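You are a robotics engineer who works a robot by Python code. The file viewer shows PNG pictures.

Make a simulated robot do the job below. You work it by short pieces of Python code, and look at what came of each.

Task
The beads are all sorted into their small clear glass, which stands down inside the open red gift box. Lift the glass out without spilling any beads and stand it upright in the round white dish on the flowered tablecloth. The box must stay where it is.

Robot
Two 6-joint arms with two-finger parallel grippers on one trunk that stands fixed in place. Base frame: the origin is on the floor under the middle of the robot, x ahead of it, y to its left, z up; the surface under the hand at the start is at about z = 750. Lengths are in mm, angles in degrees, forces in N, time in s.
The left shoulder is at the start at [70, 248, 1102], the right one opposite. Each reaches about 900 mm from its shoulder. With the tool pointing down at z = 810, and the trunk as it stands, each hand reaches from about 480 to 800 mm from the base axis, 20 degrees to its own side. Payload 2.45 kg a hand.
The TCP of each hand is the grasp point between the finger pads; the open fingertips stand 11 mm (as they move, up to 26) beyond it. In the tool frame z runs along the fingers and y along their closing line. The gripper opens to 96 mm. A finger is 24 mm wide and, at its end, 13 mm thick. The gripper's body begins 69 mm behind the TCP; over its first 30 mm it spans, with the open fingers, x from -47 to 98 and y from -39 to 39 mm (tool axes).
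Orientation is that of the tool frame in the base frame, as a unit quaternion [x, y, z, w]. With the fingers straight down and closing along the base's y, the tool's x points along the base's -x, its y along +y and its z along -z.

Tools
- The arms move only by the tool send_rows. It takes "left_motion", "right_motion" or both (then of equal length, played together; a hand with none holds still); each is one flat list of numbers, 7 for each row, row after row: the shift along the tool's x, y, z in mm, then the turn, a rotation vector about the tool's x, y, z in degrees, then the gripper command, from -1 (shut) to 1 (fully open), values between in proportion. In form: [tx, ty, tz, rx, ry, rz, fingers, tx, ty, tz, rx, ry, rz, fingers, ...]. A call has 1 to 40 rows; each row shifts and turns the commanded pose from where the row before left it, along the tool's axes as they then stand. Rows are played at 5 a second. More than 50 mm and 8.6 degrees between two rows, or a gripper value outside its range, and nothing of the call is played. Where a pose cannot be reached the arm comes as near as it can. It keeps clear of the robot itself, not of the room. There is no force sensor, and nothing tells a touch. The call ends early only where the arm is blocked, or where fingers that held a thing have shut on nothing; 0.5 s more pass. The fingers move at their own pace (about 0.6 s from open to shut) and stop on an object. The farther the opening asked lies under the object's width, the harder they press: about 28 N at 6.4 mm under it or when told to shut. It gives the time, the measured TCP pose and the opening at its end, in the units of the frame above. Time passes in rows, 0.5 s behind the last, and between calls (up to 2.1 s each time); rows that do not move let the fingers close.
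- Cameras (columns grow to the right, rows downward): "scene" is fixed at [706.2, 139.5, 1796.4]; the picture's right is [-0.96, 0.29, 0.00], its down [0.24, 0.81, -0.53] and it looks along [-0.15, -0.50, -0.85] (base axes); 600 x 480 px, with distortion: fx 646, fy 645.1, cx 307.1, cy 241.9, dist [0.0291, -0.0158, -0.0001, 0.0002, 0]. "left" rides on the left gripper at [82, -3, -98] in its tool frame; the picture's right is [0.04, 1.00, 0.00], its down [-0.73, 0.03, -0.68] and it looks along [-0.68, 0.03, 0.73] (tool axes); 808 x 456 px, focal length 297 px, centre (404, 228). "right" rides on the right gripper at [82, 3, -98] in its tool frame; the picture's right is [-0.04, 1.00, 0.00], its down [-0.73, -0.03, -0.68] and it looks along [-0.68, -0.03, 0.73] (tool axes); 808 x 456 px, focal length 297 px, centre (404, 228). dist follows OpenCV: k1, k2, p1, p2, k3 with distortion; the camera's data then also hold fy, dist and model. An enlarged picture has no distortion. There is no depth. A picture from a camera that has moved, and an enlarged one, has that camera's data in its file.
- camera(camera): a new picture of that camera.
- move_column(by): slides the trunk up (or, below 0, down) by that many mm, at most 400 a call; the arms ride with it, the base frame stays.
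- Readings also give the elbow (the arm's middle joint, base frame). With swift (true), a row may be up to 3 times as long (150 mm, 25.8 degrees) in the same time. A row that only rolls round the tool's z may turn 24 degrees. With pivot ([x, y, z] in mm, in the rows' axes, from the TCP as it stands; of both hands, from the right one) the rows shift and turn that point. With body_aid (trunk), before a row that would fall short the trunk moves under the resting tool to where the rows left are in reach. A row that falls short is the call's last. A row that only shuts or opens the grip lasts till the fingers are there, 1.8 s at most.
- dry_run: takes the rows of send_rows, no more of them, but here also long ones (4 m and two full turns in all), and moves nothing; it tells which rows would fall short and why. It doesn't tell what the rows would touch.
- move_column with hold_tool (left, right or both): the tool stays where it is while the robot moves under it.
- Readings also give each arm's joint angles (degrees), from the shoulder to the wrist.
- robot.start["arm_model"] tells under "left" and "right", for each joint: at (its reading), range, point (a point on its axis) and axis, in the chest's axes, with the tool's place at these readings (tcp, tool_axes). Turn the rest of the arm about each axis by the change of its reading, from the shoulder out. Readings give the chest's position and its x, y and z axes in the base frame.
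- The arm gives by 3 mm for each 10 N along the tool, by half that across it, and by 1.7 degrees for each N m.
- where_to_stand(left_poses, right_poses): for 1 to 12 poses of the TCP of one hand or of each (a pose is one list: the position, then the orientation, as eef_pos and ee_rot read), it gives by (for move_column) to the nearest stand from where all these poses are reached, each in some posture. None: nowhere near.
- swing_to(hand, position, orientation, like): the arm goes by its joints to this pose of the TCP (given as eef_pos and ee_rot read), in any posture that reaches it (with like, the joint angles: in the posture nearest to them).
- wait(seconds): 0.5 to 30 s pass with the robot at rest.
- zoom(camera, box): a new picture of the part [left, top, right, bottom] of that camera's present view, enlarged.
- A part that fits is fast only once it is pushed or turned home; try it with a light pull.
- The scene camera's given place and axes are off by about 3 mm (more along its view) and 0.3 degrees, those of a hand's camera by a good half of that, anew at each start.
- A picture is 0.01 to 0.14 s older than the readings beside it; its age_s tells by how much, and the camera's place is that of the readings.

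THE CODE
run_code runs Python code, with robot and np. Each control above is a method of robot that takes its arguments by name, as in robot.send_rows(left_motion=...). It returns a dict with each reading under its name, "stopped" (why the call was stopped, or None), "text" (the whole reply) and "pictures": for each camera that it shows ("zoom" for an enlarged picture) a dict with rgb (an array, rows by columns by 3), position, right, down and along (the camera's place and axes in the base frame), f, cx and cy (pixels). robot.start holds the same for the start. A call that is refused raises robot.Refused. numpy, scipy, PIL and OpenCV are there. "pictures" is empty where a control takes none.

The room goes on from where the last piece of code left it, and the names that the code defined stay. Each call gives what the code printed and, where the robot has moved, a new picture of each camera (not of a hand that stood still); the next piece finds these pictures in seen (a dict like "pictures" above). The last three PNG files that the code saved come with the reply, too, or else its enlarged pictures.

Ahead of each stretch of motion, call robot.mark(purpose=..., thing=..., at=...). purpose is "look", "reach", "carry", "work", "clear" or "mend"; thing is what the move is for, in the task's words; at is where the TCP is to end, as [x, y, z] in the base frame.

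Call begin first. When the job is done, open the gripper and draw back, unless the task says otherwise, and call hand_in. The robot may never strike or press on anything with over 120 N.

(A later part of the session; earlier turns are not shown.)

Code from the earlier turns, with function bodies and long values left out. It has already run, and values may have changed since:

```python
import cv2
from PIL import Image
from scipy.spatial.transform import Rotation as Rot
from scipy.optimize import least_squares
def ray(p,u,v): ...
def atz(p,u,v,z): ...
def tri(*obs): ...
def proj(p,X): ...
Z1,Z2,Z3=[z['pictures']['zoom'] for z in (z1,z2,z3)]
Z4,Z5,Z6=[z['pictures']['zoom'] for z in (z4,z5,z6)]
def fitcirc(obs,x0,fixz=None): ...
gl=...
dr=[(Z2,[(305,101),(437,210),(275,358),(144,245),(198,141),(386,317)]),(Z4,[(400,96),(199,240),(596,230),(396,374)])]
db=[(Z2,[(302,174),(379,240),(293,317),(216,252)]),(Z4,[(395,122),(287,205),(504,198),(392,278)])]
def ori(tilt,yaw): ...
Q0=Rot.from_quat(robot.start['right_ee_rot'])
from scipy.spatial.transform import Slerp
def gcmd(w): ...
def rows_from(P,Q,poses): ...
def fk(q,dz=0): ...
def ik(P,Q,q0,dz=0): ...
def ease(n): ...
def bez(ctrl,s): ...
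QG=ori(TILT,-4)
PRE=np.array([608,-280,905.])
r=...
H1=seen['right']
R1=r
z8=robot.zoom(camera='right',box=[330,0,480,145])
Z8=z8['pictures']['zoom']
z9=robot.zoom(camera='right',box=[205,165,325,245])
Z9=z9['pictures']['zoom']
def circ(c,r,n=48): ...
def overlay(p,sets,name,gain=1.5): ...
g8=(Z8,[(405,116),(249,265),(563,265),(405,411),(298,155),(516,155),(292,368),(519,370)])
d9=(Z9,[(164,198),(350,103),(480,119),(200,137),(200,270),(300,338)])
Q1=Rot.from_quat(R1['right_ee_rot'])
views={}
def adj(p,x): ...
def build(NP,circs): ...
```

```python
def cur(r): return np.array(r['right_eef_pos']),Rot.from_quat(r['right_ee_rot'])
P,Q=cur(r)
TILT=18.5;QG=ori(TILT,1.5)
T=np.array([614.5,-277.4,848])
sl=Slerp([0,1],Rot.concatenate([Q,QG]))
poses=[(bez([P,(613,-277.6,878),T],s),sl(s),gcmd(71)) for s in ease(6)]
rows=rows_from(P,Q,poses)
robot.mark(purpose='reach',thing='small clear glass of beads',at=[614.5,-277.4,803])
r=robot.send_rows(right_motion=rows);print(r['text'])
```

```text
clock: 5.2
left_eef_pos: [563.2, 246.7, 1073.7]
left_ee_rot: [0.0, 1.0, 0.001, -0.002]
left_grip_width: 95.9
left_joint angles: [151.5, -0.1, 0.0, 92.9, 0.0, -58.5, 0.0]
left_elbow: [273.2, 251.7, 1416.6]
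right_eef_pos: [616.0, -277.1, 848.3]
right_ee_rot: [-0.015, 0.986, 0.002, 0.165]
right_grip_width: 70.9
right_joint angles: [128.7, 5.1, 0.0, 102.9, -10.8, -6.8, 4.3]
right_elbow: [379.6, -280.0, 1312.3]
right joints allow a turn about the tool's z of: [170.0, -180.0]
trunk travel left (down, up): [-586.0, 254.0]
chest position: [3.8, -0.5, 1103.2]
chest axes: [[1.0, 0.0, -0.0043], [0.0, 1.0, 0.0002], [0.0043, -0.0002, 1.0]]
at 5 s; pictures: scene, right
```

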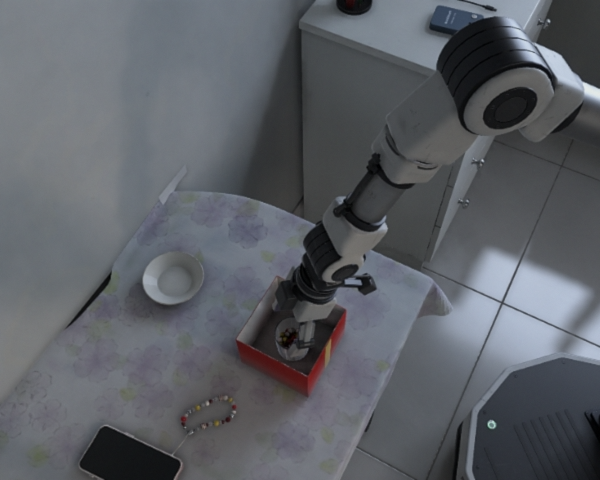

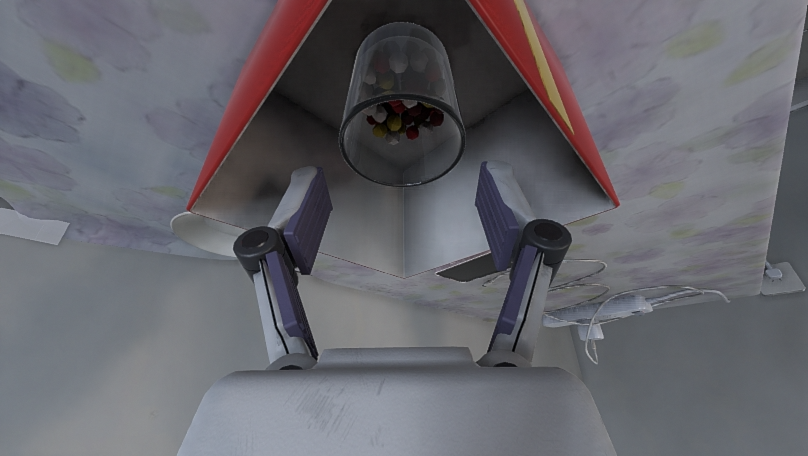

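```python
H2=seen['right'];R2=r;Q2=cur(r)[1]
z10=robot.zoom(camera='right',box=[300,10,505,200]);Z10=z10['pictures']['zoom']
overlay(Z10,[(circ((611.9,-277.6,814),30.2),(0,255,0)),(circ((611.9,-277.6,754),27),(255,255,0))],'a.png')
for uv in [(186,210),(620,206),(404,277)]: print(atz(H2,*uv,847.5).round(1))
g2=(H2,[(402,92),(339,139),(466,138),(402,187)])
print(fitcirc([g8,g2],[612,-278,814,30]))
views[id(H2)]=('h',Q2,2)
X=build(3,[(gl+[g8,g2],[606,-278,820,29]),(dr+[d9],[775,-459,780,54]),(db+[(Z9,[(310,178),(400,257),(340,222),(350,127)])],[775,-459,760,30])])
```

```text
[ 611.7 -366.7  847.5]
[ 612.6 -184.9  847.5]
[ 700.  -276.2  847.5]
(array([ 611.8, -276.6,  815. ,   30. ]), array([ 0.3, -0.1, -0.9,  0.2,  0.5, -0. ,  0.4,  0.3,  0.4, -1.3,  0. ,  0.1]))
cams [[ 0.81  0.09 -1.49  0.24 -0.18  0.32]
 [ 0.59 -0.31 -1.15  0.04 -0.01  0.09]
 [ 0.19  0.33 -0.1   0.01 -0.06 -0.02]
 [ 0.33 -0.02  0.07  0.04 -0.05 -0.02]
 [-0.18  0.42  0.17 -0.03 -0.   -0.02]
 [-0.21 -0.44 -0.19 -0.02  0.05 -0.02]]
box [ 611.9 -277.3   91.2   -0.1  847.8  752.3]
[[ 611.8 -277.1  814.3   30.2]
 [ 784.  -458.1  773.3   54.6]
 [ 784.  -458.6  757.4   30.7]]
rms 0.5295626270690507
sd [1.5 1.6 0.3 0.2 1.8 2.  1.5 1.6 1.8 0.2 1.8 1.9 2.1 0.2 1.8 1.9 2.1 0.2]
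at 5 s; pictures: a.png
```

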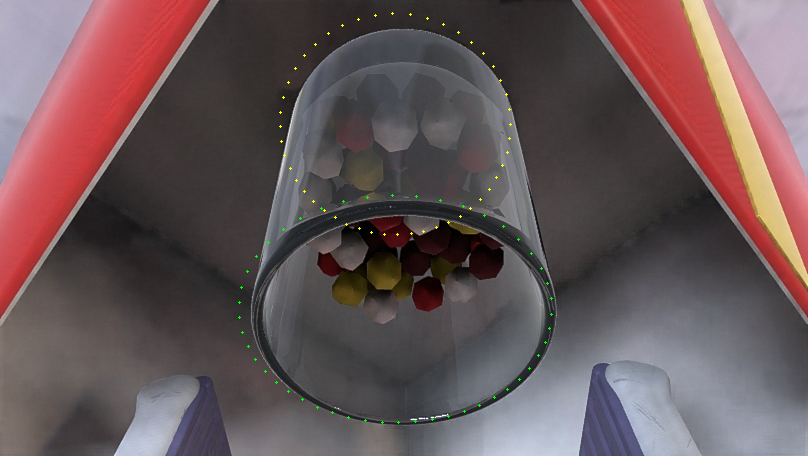

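```python
P,Q=cur(r)
T=np.array([615,-276.7,803])
poses=[(P+(T-P)*s,Q,gcmd(71)) for s in ease(6)]
poses+=[(T,Q,gcmd(64)),(T,Q,gcmd(52)),(T,Q,gcmd(52))]
r=robot.send_rows(right_motion=rows_from(P,Q,poses));print(r['text'])
z=robot.zoom(camera='scene',box=[225,265,385,405])
```

```text
clock: 7.9
left_eef_pos: [563.0, 246.8, 1073.7]
left_ee_rot: [0.0, 1.0, 0.001, -0.002]
left_grip_width: 95.9
left_joint angles: [151.5, -0.1, 0.0, 92.8, 0.0, -58.5, 0.0]
left_elbow: [278.1, 248.3, 1420.2]
right_eef_pos: [614.7, -276.7, 803.2]
right_ee_rot: [-0.015, 0.986, 0.003, 0.164]
right_grip_width: 58.5
right_joint angles: [122.9, 5.0, 0.0, 101.3, -14.1, -2.6, 7.5]
right_elbow: [401.0, -278.7, 1279.7]
right joints allow a turn about the tool's z of: [170.0, -190.0]
trunk travel left (down, up): [-586.0, 254.0]
chest position: [3.5, -0.4, 1103.3]
chest axes: [[1.0, 0.0, -0.0039], [0.0, 1.0, 0.0001], [0.0039, -0.0001, 1.0]]
at 8 s; pictures: scene, right, 064_zoom.png
```

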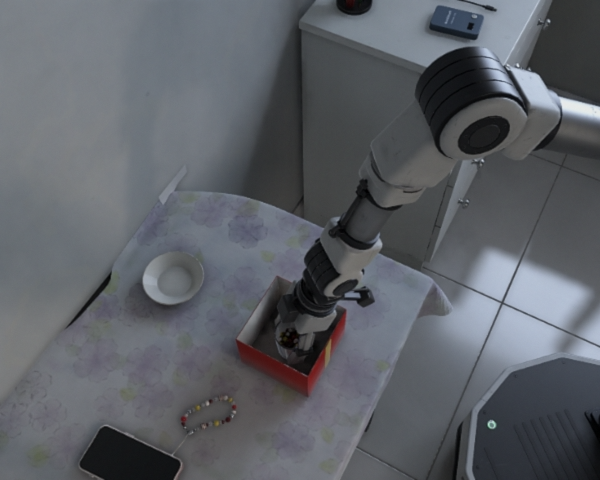

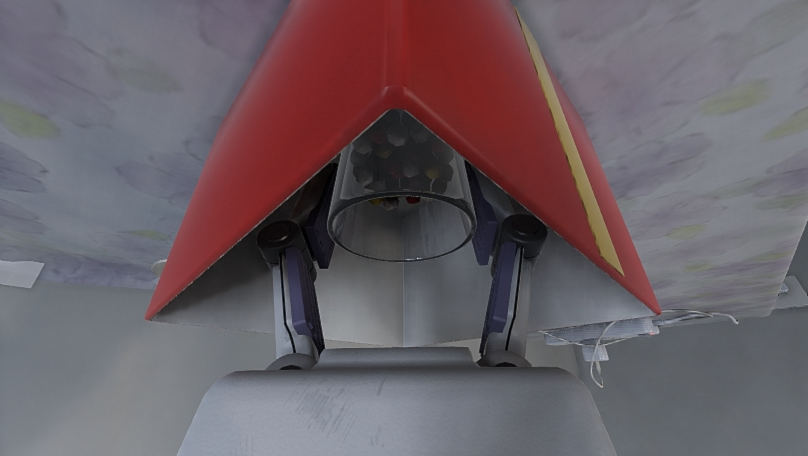

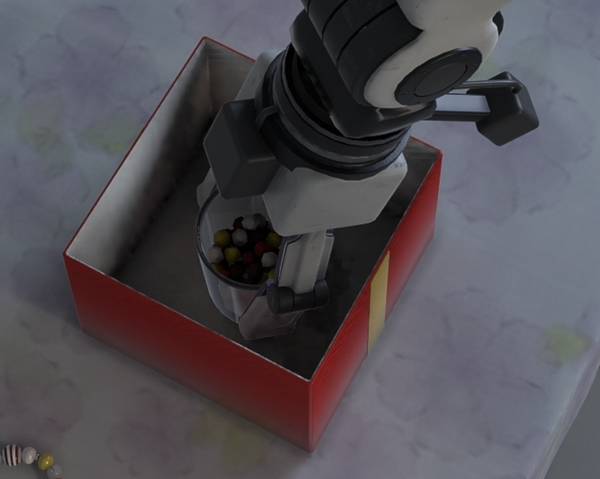

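```python
H3=seen['right'];R3=r
PG,QG=cur(r)
def yawed(a): return Rot.from_euler('z',a,degrees=True)*QG
DY=-18.5
off=Rot.from_euler('z',DY,degrees=True).apply([PG[0]-612,0,0])
AB=np.array([784,-458.3,848])+off
dirv=(AB-PG)*[1,1,0];L=np.linalg.norm(dirv);dirv/=L
def pt(s,z): return np.r_[(PG+dirv*s)[:2],z]
ss=np.linspace(0,1,60)
path=[pt(0,PG[2]+(903-PG[2])*s) for s in ss]+[bez([pt(0,903),pt(0,932),pt(50,932)],s) for s in ss[1:]]+[bez([pt(50,932),pt(170,932),pt(L,915),pt(L,848)],s) for s in ss[1:]]
path=np.array(path);cum=np.r_[0,np.cumsum(np.linalg.norm(np.diff(path,axis=0),axis=1))]
n=28
v=np.minimum(1,np.minimum(np.arange(1,n+1)/5,np.arange(n,0,-1)/6));d=np.cumsum(v)/v.sum()*cum[-1]
poses=[]
for x in d:
    p=np.array([np.interp(x,cum,path[:,i]) for i in range(3)])
    poses.append((p,yawed(DY*((p-PG)@dirv)/L),gcmd(52)))
rows=rows_from(PG,QG,poses)
print(np.array([p for p,_,_ in poses]).round(0).tolist())
dd=robot.dry_run(right_motion=rows)['text'];print(dd)
if 'every row' in dd:
    robot.mark(purpose='carry',thing='small clear glass of beads to the round white dish',at=[float(AB[0]),float(AB[1]),806])
    r=robot.send_rows(right_motion=rows);print(r['text'])
    z11=robot.zoom(camera='right',box=[290,10,515,280]);Z11=z11['pictures']['zoom']
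    z12=robot.zoom(camera='scene',box=[110,205,230,325]);Z12=z12['pictures']['zoom']
```

```text
[[615.0, -277.0, 807.0], [615.0, -277.0, 814.0], [615.0, -277.0, 824.0], [615.0, -277.0, 838.0], [615.0, -277.0, 855.0], [615.0, -277.0, 872.0], [615.0, -277.0, 889.0], [615.0, -277.0, 907.0], [620.0, -283.0, 922.0], [631.0, -294.0, 929.0], [642.0, -306.0, 932.0], [654.0, -319.0, 932.0], [666.0, -331.0, 932.0], [678.0, -344.0, 931.0], [690.0, -356.0, 930.0], [702.0, -369.0, 929.0], [713.0, -381.0, 927.0], [725.0, -394.0, 924.0], [736.0, -406.0, 920.0], [748.0, -418.0, 916.0], [759.0, -430.0, 909.0], [769.0, -440.0, 900.0], [777.0, -449.0, 888.0], [783.0, -455.0, 876.0], [785.0, -458.0, 865.0], [786.0, -459.0, 857.0], [787.0, -459.0, 851.0], [787.0, -459.0, 848.0]]
every row is in reach
clock: 14.6
left_eef_pos: [563.0, 246.1, 1073.9]
left_ee_rot: [0.0, 1.0, 0.001, -0.002]
left_grip_width: 95.9
left_joint angles: [151.6, -0.1, 0.0, 93.0, 0.0, -58.5, 0.0]
left_elbow: [277.4, 244.9, 1418.5]
right_eef_pos: [785.1, -459.5, 848.9]
right_ee_rot: [0.143, 0.976, -0.026, 0.163]
right_grip_width: 58.5
right_joint angles: [101.1, 17.0, 0.0, 33.7, -4.3, -47.8, 1.8]
right_elbow: [429.7, -360.3, 1137.5]
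right joints allow a turn about the tool's z of: [170.0, -170.0]
trunk travel left (down, up): [-586.0, 254.0]
chest position: [5.2, -0.9, 1101.6]
chest axes: [[1.0, 0.0, -0.0046], [0.0, 1.0, 0.0008], [0.0046, -0.0008, 1.0]]
at 15 s; pictures: scene, right, 068_zoom.png, 069_zoom.png
```

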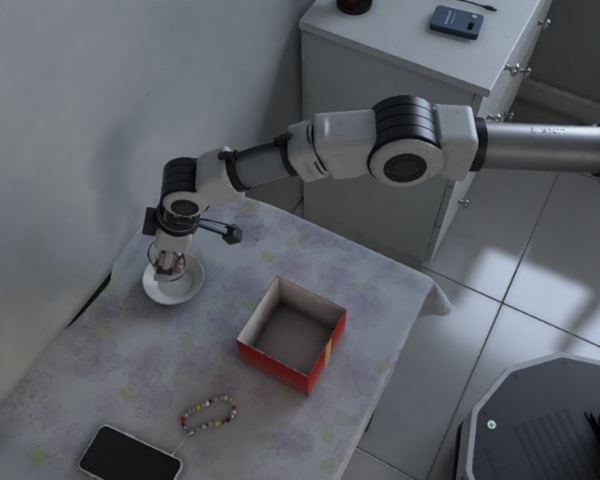

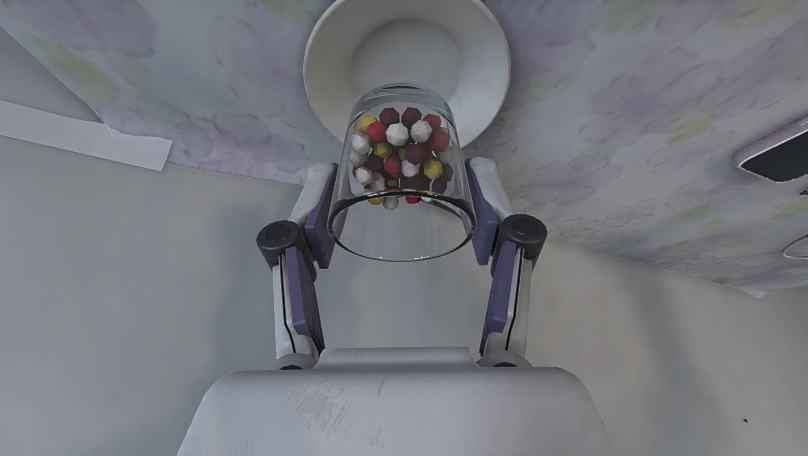

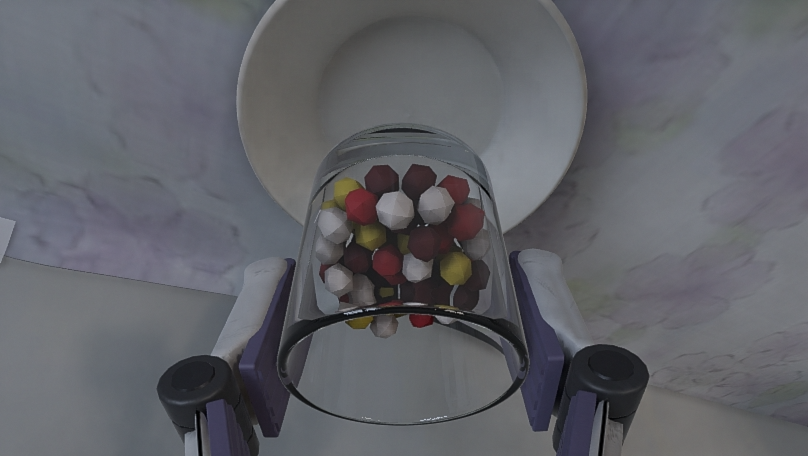

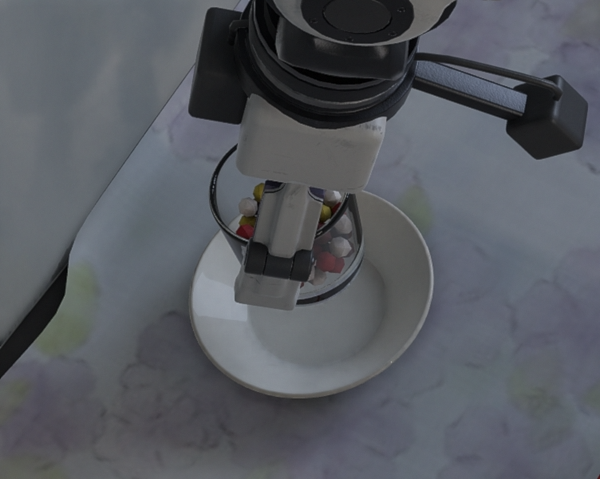

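```python
H4=seen['right'];R4=r;P4,Q4=cur(r)
d11=(Z11,[(236,100),(588,95),(274,0),(552,0),(300,224),(510,231),(256,173),(565,173)])
b11=(Z11,[(412,15),(318,98),(503,98),(345,42),(478,42)])
print('rim',fitcirc([d11],[784,-458,773,54],fixz=773.3));print('floor',fitcirc([b11],[784,-458,757,30],fixz=757.4))
g11=(Z11,[(403,305),(277,367),(531,365),(403,425)])
print('glass rim held',fitcirc([g11],[784,-458,860,30],fixz=814.3+P4[2]-PG[2]))
print('glass rim at grasp',fitcirc([(H3,[(402,191),(327,227),(478,226),(402,262)])],[612,-277,814,30],fixz=814.3))
views[id(Z11)]=('h',Q4,3)
X=build(4,[(gl+[g8,g2],[606,-278,820,29]),(dr+[d9,d11],[775,-459,780,54]),(db+[(Z9,[(310,178),(400,257),(340,222),(350,127)]),b11],[775,-459,760,30])])
print((Q4*yawed(DY).inv()).as_rotvec(degrees=True))
# box inner floor corners
print('floor A',tri((adj(Z1,X),246,122),(adj(H1,X),294,61)), 'B',atz(adj(Z1,X),246,122,754))
```

```text
rim (array([ 784.9, -457. ,  774.2,   54.9]), array([-0. , -0. ,  0.3,  0.1,  0.2,  0.5, -0.4, -0.5]))
floor (array([ 784.9, -457.2,  757.6,   31.2]), array([ 0.1,  0. ,  0. , -0.1, -0. ]))
glass rim held (array([ 780.9, -458.8,  845.4,   29.8]), array([ 0.2, -0.2, -0.2,  0.1]))
glass rim at grasp (array([ 611.6, -278.1,  814. ,   29.7]), array([ 0.1, -0.1, -0.1,  0.1]))
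cams [[ 0.87 -0.17 -2.41  0.24 -0.15  0.34]
 [ 0.28  0.03 -1.16  0.07 -0.05  0.03]
 [ 0.19  0.15  0.06 -0.02 -0.06 -0.02]
 [ 0.39  0.1   0.06  0.07 -0.06  0.01]
 [-0.39  0.55  0.41 -0.05 -0.02 -0.02]
 [-0.16 -0.41  0.03 -0.02  0.03 -0.02]
 [ 0.09 -0.25 -0.43 -0.01  0.04 -0.01]]
box [ 611.8 -276.9   91.    -0.1  848.6  753.4]
[[ 611.7 -276.7  815.3   30.1]
 [ 783.5 -457.   774.8   54.5]
 [ 783.4 -457.4  759.1   30.7]]
rms 0.5412459791430108
sd [1.4 1.5 0.3 0.2 1.7 1.9 1.4 1.4 1.7 0.1 1.5 1.5 1.8 0.2 1.5 1.6 1.8 0.2]
[-0.31303338 -0.0204361   0.03698197]
floor A (array([ 612.9, -358.6,  768.7]), [2.7, 2.7]) B [ 611.69265873 -368.77692604  754.        ]
at 15 s; pictures: none, as the robot has not moved
```

```python
views[id(Z10)]=('h',Q2,2)
print(fitcirc([(adj(Z5,X),[(300,382),(230,358),(376,352)]),(adj(Z10,X),[(405,29),(350,41),(458,41),(320,63),(488,63)])],[612,-277,755,25]))
for z in (750,753,756,759):
    print(z,[round(float(np.linalg.norm(atz(adj(Z10,X),u,v,z)[:2]-[611.7,-276.7])),1) for u,v in [(405,29),(350,41),(458,41),(320,63),(488,63)]],[round(float(np.linalg.norm(atz(adj(Z5,X),u,v,z)[:2]-[611.7,-276.7])),1) for u,v in [(300,382),(230,358),(376,352),(202,320),(403,305)]])
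z13=robot.zoom(camera='right',box=[330,60,480,160]);Z13=z13['pictures']['zoom'];views[id(Z13)]=('h',Q4,3)
c=fitcirc([(adj(Z11,X),g11[1])],[784,-458,860,30],fixz=815.3+45.7)[0];print(c)
overlay(adj(Z13,X),[(circ((c[0],c[1],756+45.7),26.3),(0,255,0)),(circ((c[0],c[1],752+45.7),25),(255,0,0))],'a.png')
T=P4+[3.3,1.5,0];T[2]=805.5
print(robot.dry_run(right_motion=rows_from(P4,Q4,[(T,yawed(DY),gcmd(52))]))['text'])
```

```text
(array([ 611.8, -276.4,  759. ,   26.7]), array([-0. ,  0. , -0. , -0.1,  0. ,  0.1, -0. ,  0. ]))
750 [22.0, 22.6, 23.0, 23.6, 24.3] [23.5, 24.6, 24.5, 25.8, 25.8]
753 [23.5, 23.9, 24.3, 24.5, 25.1] [24.7, 25.4, 25.3, 26.0, 26.0]
756 [25.1, 25.2, 25.6, 25.4, 26.0] [25.9, 26.2, 26.1, 26.3, 26.2]
759 [26.6, 26.5, 26.9, 26.4, 26.9] [27.0, 27.0, 26.9, 26.7, 26.5]
[ 779.6 -458.8  860.    29.6]
every row is in reach
at 15 s; pictures: scene, a.png
```

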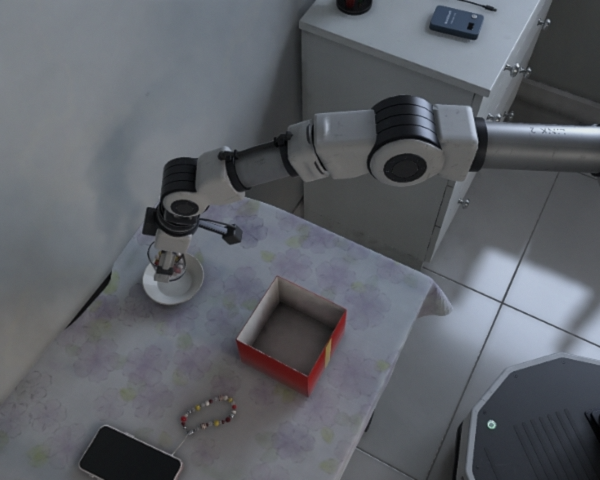

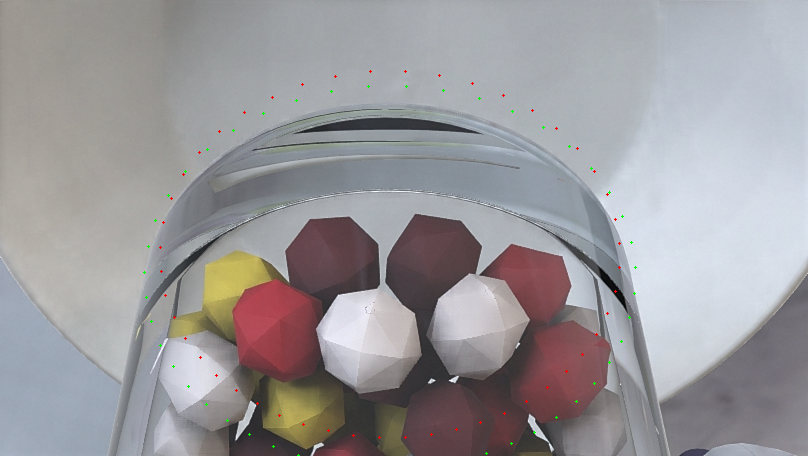

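```python
T=P4+[3.2,1.5,0];T[2]=804.2
sl=Slerp([0,1],Rot.concatenate([Q4,yawed(DY)]))
fr=[.08,.25,.47,.67,.82,.92,.97,1]
poses=[(np.r_[(P4+(T-P4)*min(1,s*1.6))[:2],P4[2]+(T[2]-P4[2])*s],sl(min(1,s*1.6)),gcmd(52)) for s in fr]
robot.mark(purpose='carry',thing='small clear glass of beads into the round white dish',at=[float(x) for x in T])
r=robot.send_rows(right_motion=rows_from(P4,Q4,poses));print(T,r['text'])
z14=robot.zoom(camera='right',box=[270,30,535,280]);Z14=z14['pictures']['zoom']
z15=robot.zoom(camera='scene',box=[125,230,225,330]);Z15=z15['pictures']['zoom']
```

```text
[ 788.3 -458.   804.2] clock: 16.5
left_eef_pos: [563.1, 247.7, 1072.8]
left_ee_rot: [0.0, 1.0, 0.001, -0.002]
left_grip_width: 95.9
left_joint angles: [151.5, -0.1, 0.0, 92.9, 0.0, -58.5, 0.0]
left_elbow: [275.2, 246.1, 1418.4]
right_eef_pos: [788.2, -458.4, 806.2]
right_ee_rot: [0.144, 0.976, -0.021, 0.163]
right_grip_width: 58.5
right_joint angles: [92.7, 16.4, 0.0, 23.8, -0.7, -49.6, 0.6]
right_elbow: [430.2, -353.8, 1087.5]
right joints allow a turn about the tool's z of: [170.0, -170.0]
trunk travel left (down, up): [-586.0, 254.0]
chest position: [5.3, 0.2, 1102.1]
chest axes: [[1.0, -0.0001, -0.0034], [0.0001, 1.0, 0.0001], [0.0034, -0.0001, 1.0]]
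at 17 s; pictures: scene, right, 075_zoom.png, 076_zoom.png
```

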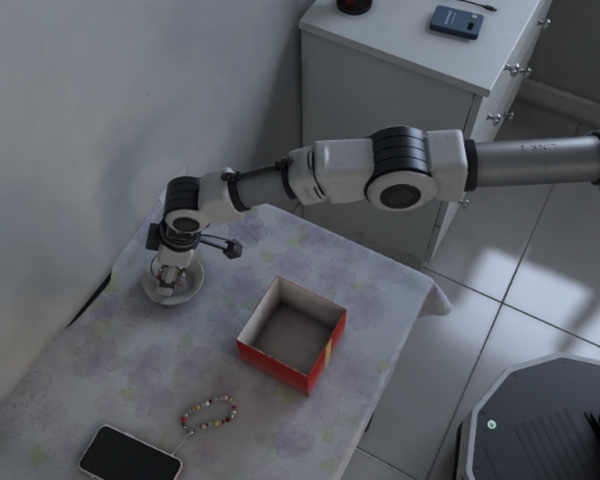

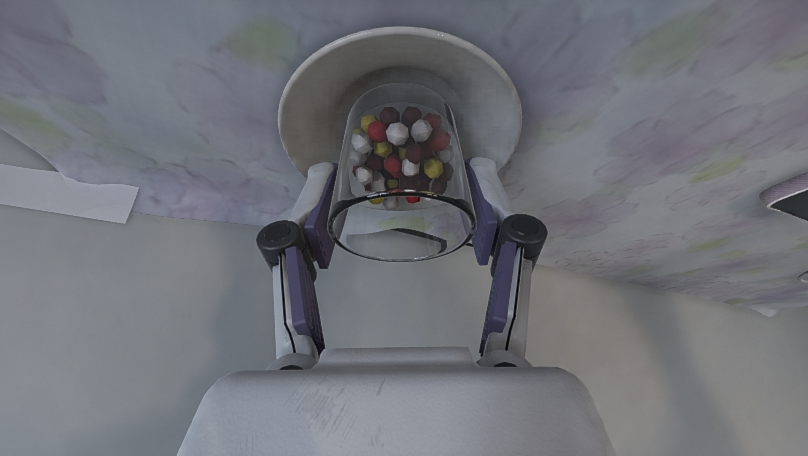

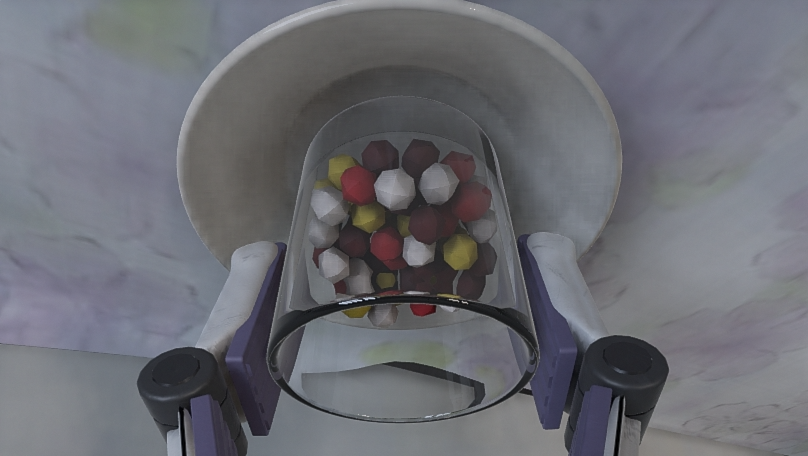

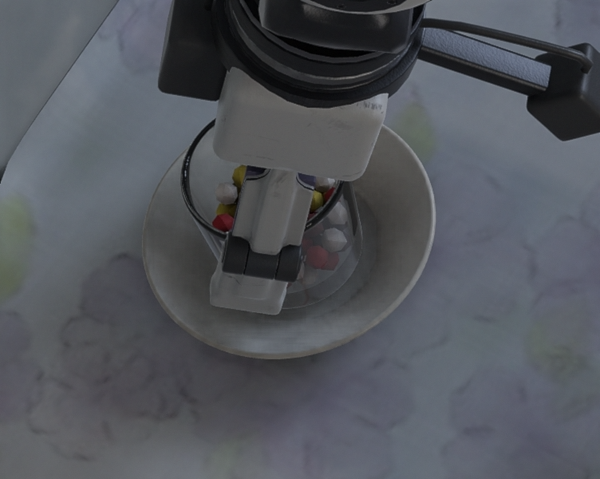

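```python
P5,Q5=cur(r);views[id(Z14)]=('h',Q5,3);A14=adj(Z14,X)
def fitr(p,pts,rad,x0):
    s=least_squares(lambda q:[np.linalg.norm(atz(p,u,v,q[2])[:2]-q[:2])-rad for u,v in pts],x0);return s.x.round(1),s.fun.round(1)
H5=seen['right'];views[id(H5)]=('h',Q5,3)
print('dish rim',fitr(A14,[(177,163),(623,160),(225,270),(580,258),(330,0),(468,0),(225,55),(572,52)],54.5,[784,-457,774]))
print('dish floor',fitr(A14,[(398,65),(340,79),(460,80),(306,108),(497,112)],30.7,[784,-457,759]))
print('glass rim',fitr(A14,[(403,292),(266,360),(541,358),(403,423)],29.7,[784,-457,817]))
print('glass base',fitr(A14,[(402,96),(350,108),(455,108),(322,128),(482,128)],26.7,[784,-457,760]))
```

```text
dish rim (array([ 782.9, -456.8,  773.8]), array([-0.6,  0.1,  0.6, -0.3,  0.1,  0.1, -0.1,  0.2]))
dish floor (array([ 786.8, -457.9,  750.9]), array([ 0. ,  0.1, -0.1, -0.1,  0.1]))
glass rim (array([ 782.8, -456.3,  818.5]), array([ 0.3, -0.3, -0.3,  0.2]))
glass base (array([ 785.5, -457. ,  758.7]), array([ 0. , -0.1,  0. ,  0. , -0. ]))
at 17 s; pictures: none, as the robot has not moved
```

```python
P,Q=cur(r)
back=-Q.apply([0,0,1])
END=np.array([700,-440,950.])
poses=[(P,Q,gcmd(62)),(P,Q,gcmd(74)),(P,Q,gcmd(84))]
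poses+=[(bez([P,P+back*95,END],s),Q,1.0) for s in ease(10)]
rows=rows_from(P,Q,poses)
dd=robot.dry_run(right_motion=rows)['text'];print(dd)
if 'every row' in dd:
    robot.mark(purpose='clear',thing='small clear glass of beads',at=[float(x) for x in END])
    r=robot.send_rows(right_motion=rows);print(r['text'])
    za=robot.zoom(camera='scene',box=[125,230,225,330])
    zb=robot.zoom(camera='scene',box=[225,265,365,405])
    zc=robot.zoom(camera='right',box=[320,70,480,220])
```

```text
every row is in reach
clock: 21.1
left_eef_pos: [563.0, 247.6, 1073.5]
left_ee_rot: [0.0, 1.0, 0.001, -0.002]
left_grip_width: 95.9
left_joint angles: [151.5, -0.1, 0.0, 92.9, 0.0, -58.5, 0.0]
left_elbow: [277.8, 246.6, 1416.9]
right_eef_pos: [700.4, -440.4, 948.3]
right_ee_rot: [0.147, 0.976, -0.021, 0.16]
right_grip_width: 95.4
right_joint angles: [129.1, 20.4, 0.0, 73.2, -20.3, -36.6, 13.5]
right_elbow: [364.5, -376.8, 1299.7]
right joints allow a turn about the tool's z of: [160.0, -180.0]
trunk travel left (down, up): [-586.0, 254.0]
chest position: [5.3, -1.7, 1102.1]
chest axes: [[1.0, 0.0, -0.0043], [0.0, 1.0, 0.0007], [0.0043, -0.0007, 1.0]]
at 21 s; pictures: scene, right, 080_zoom.png, 081_zoom.png, 082_zoom.png
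```

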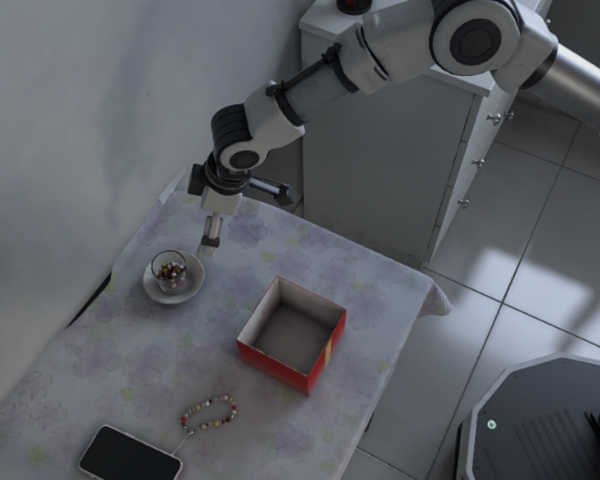

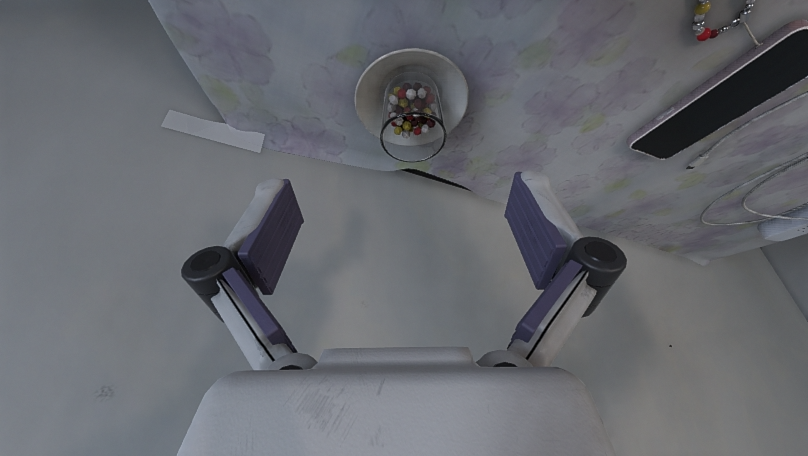

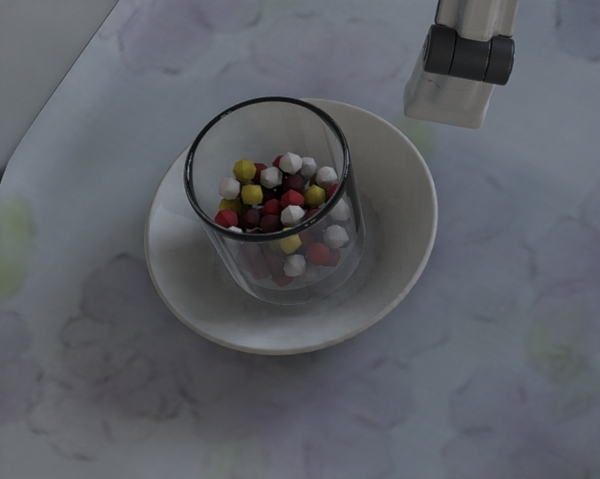

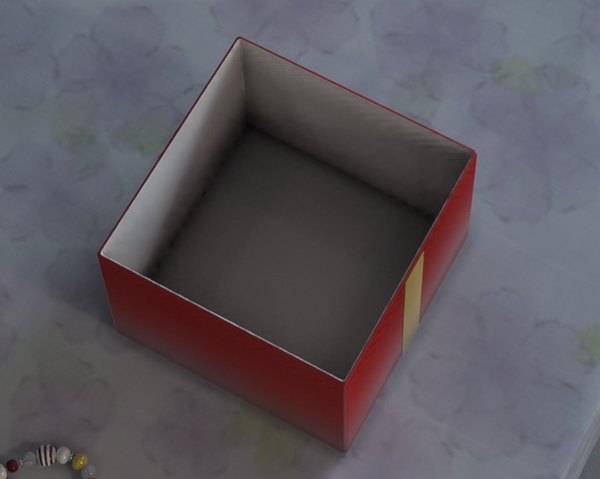

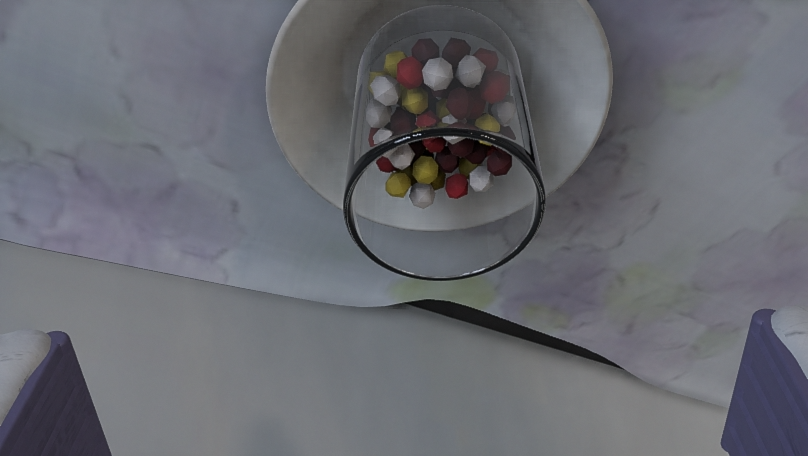

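Request:
hand_in()

```text
Handed in.
```

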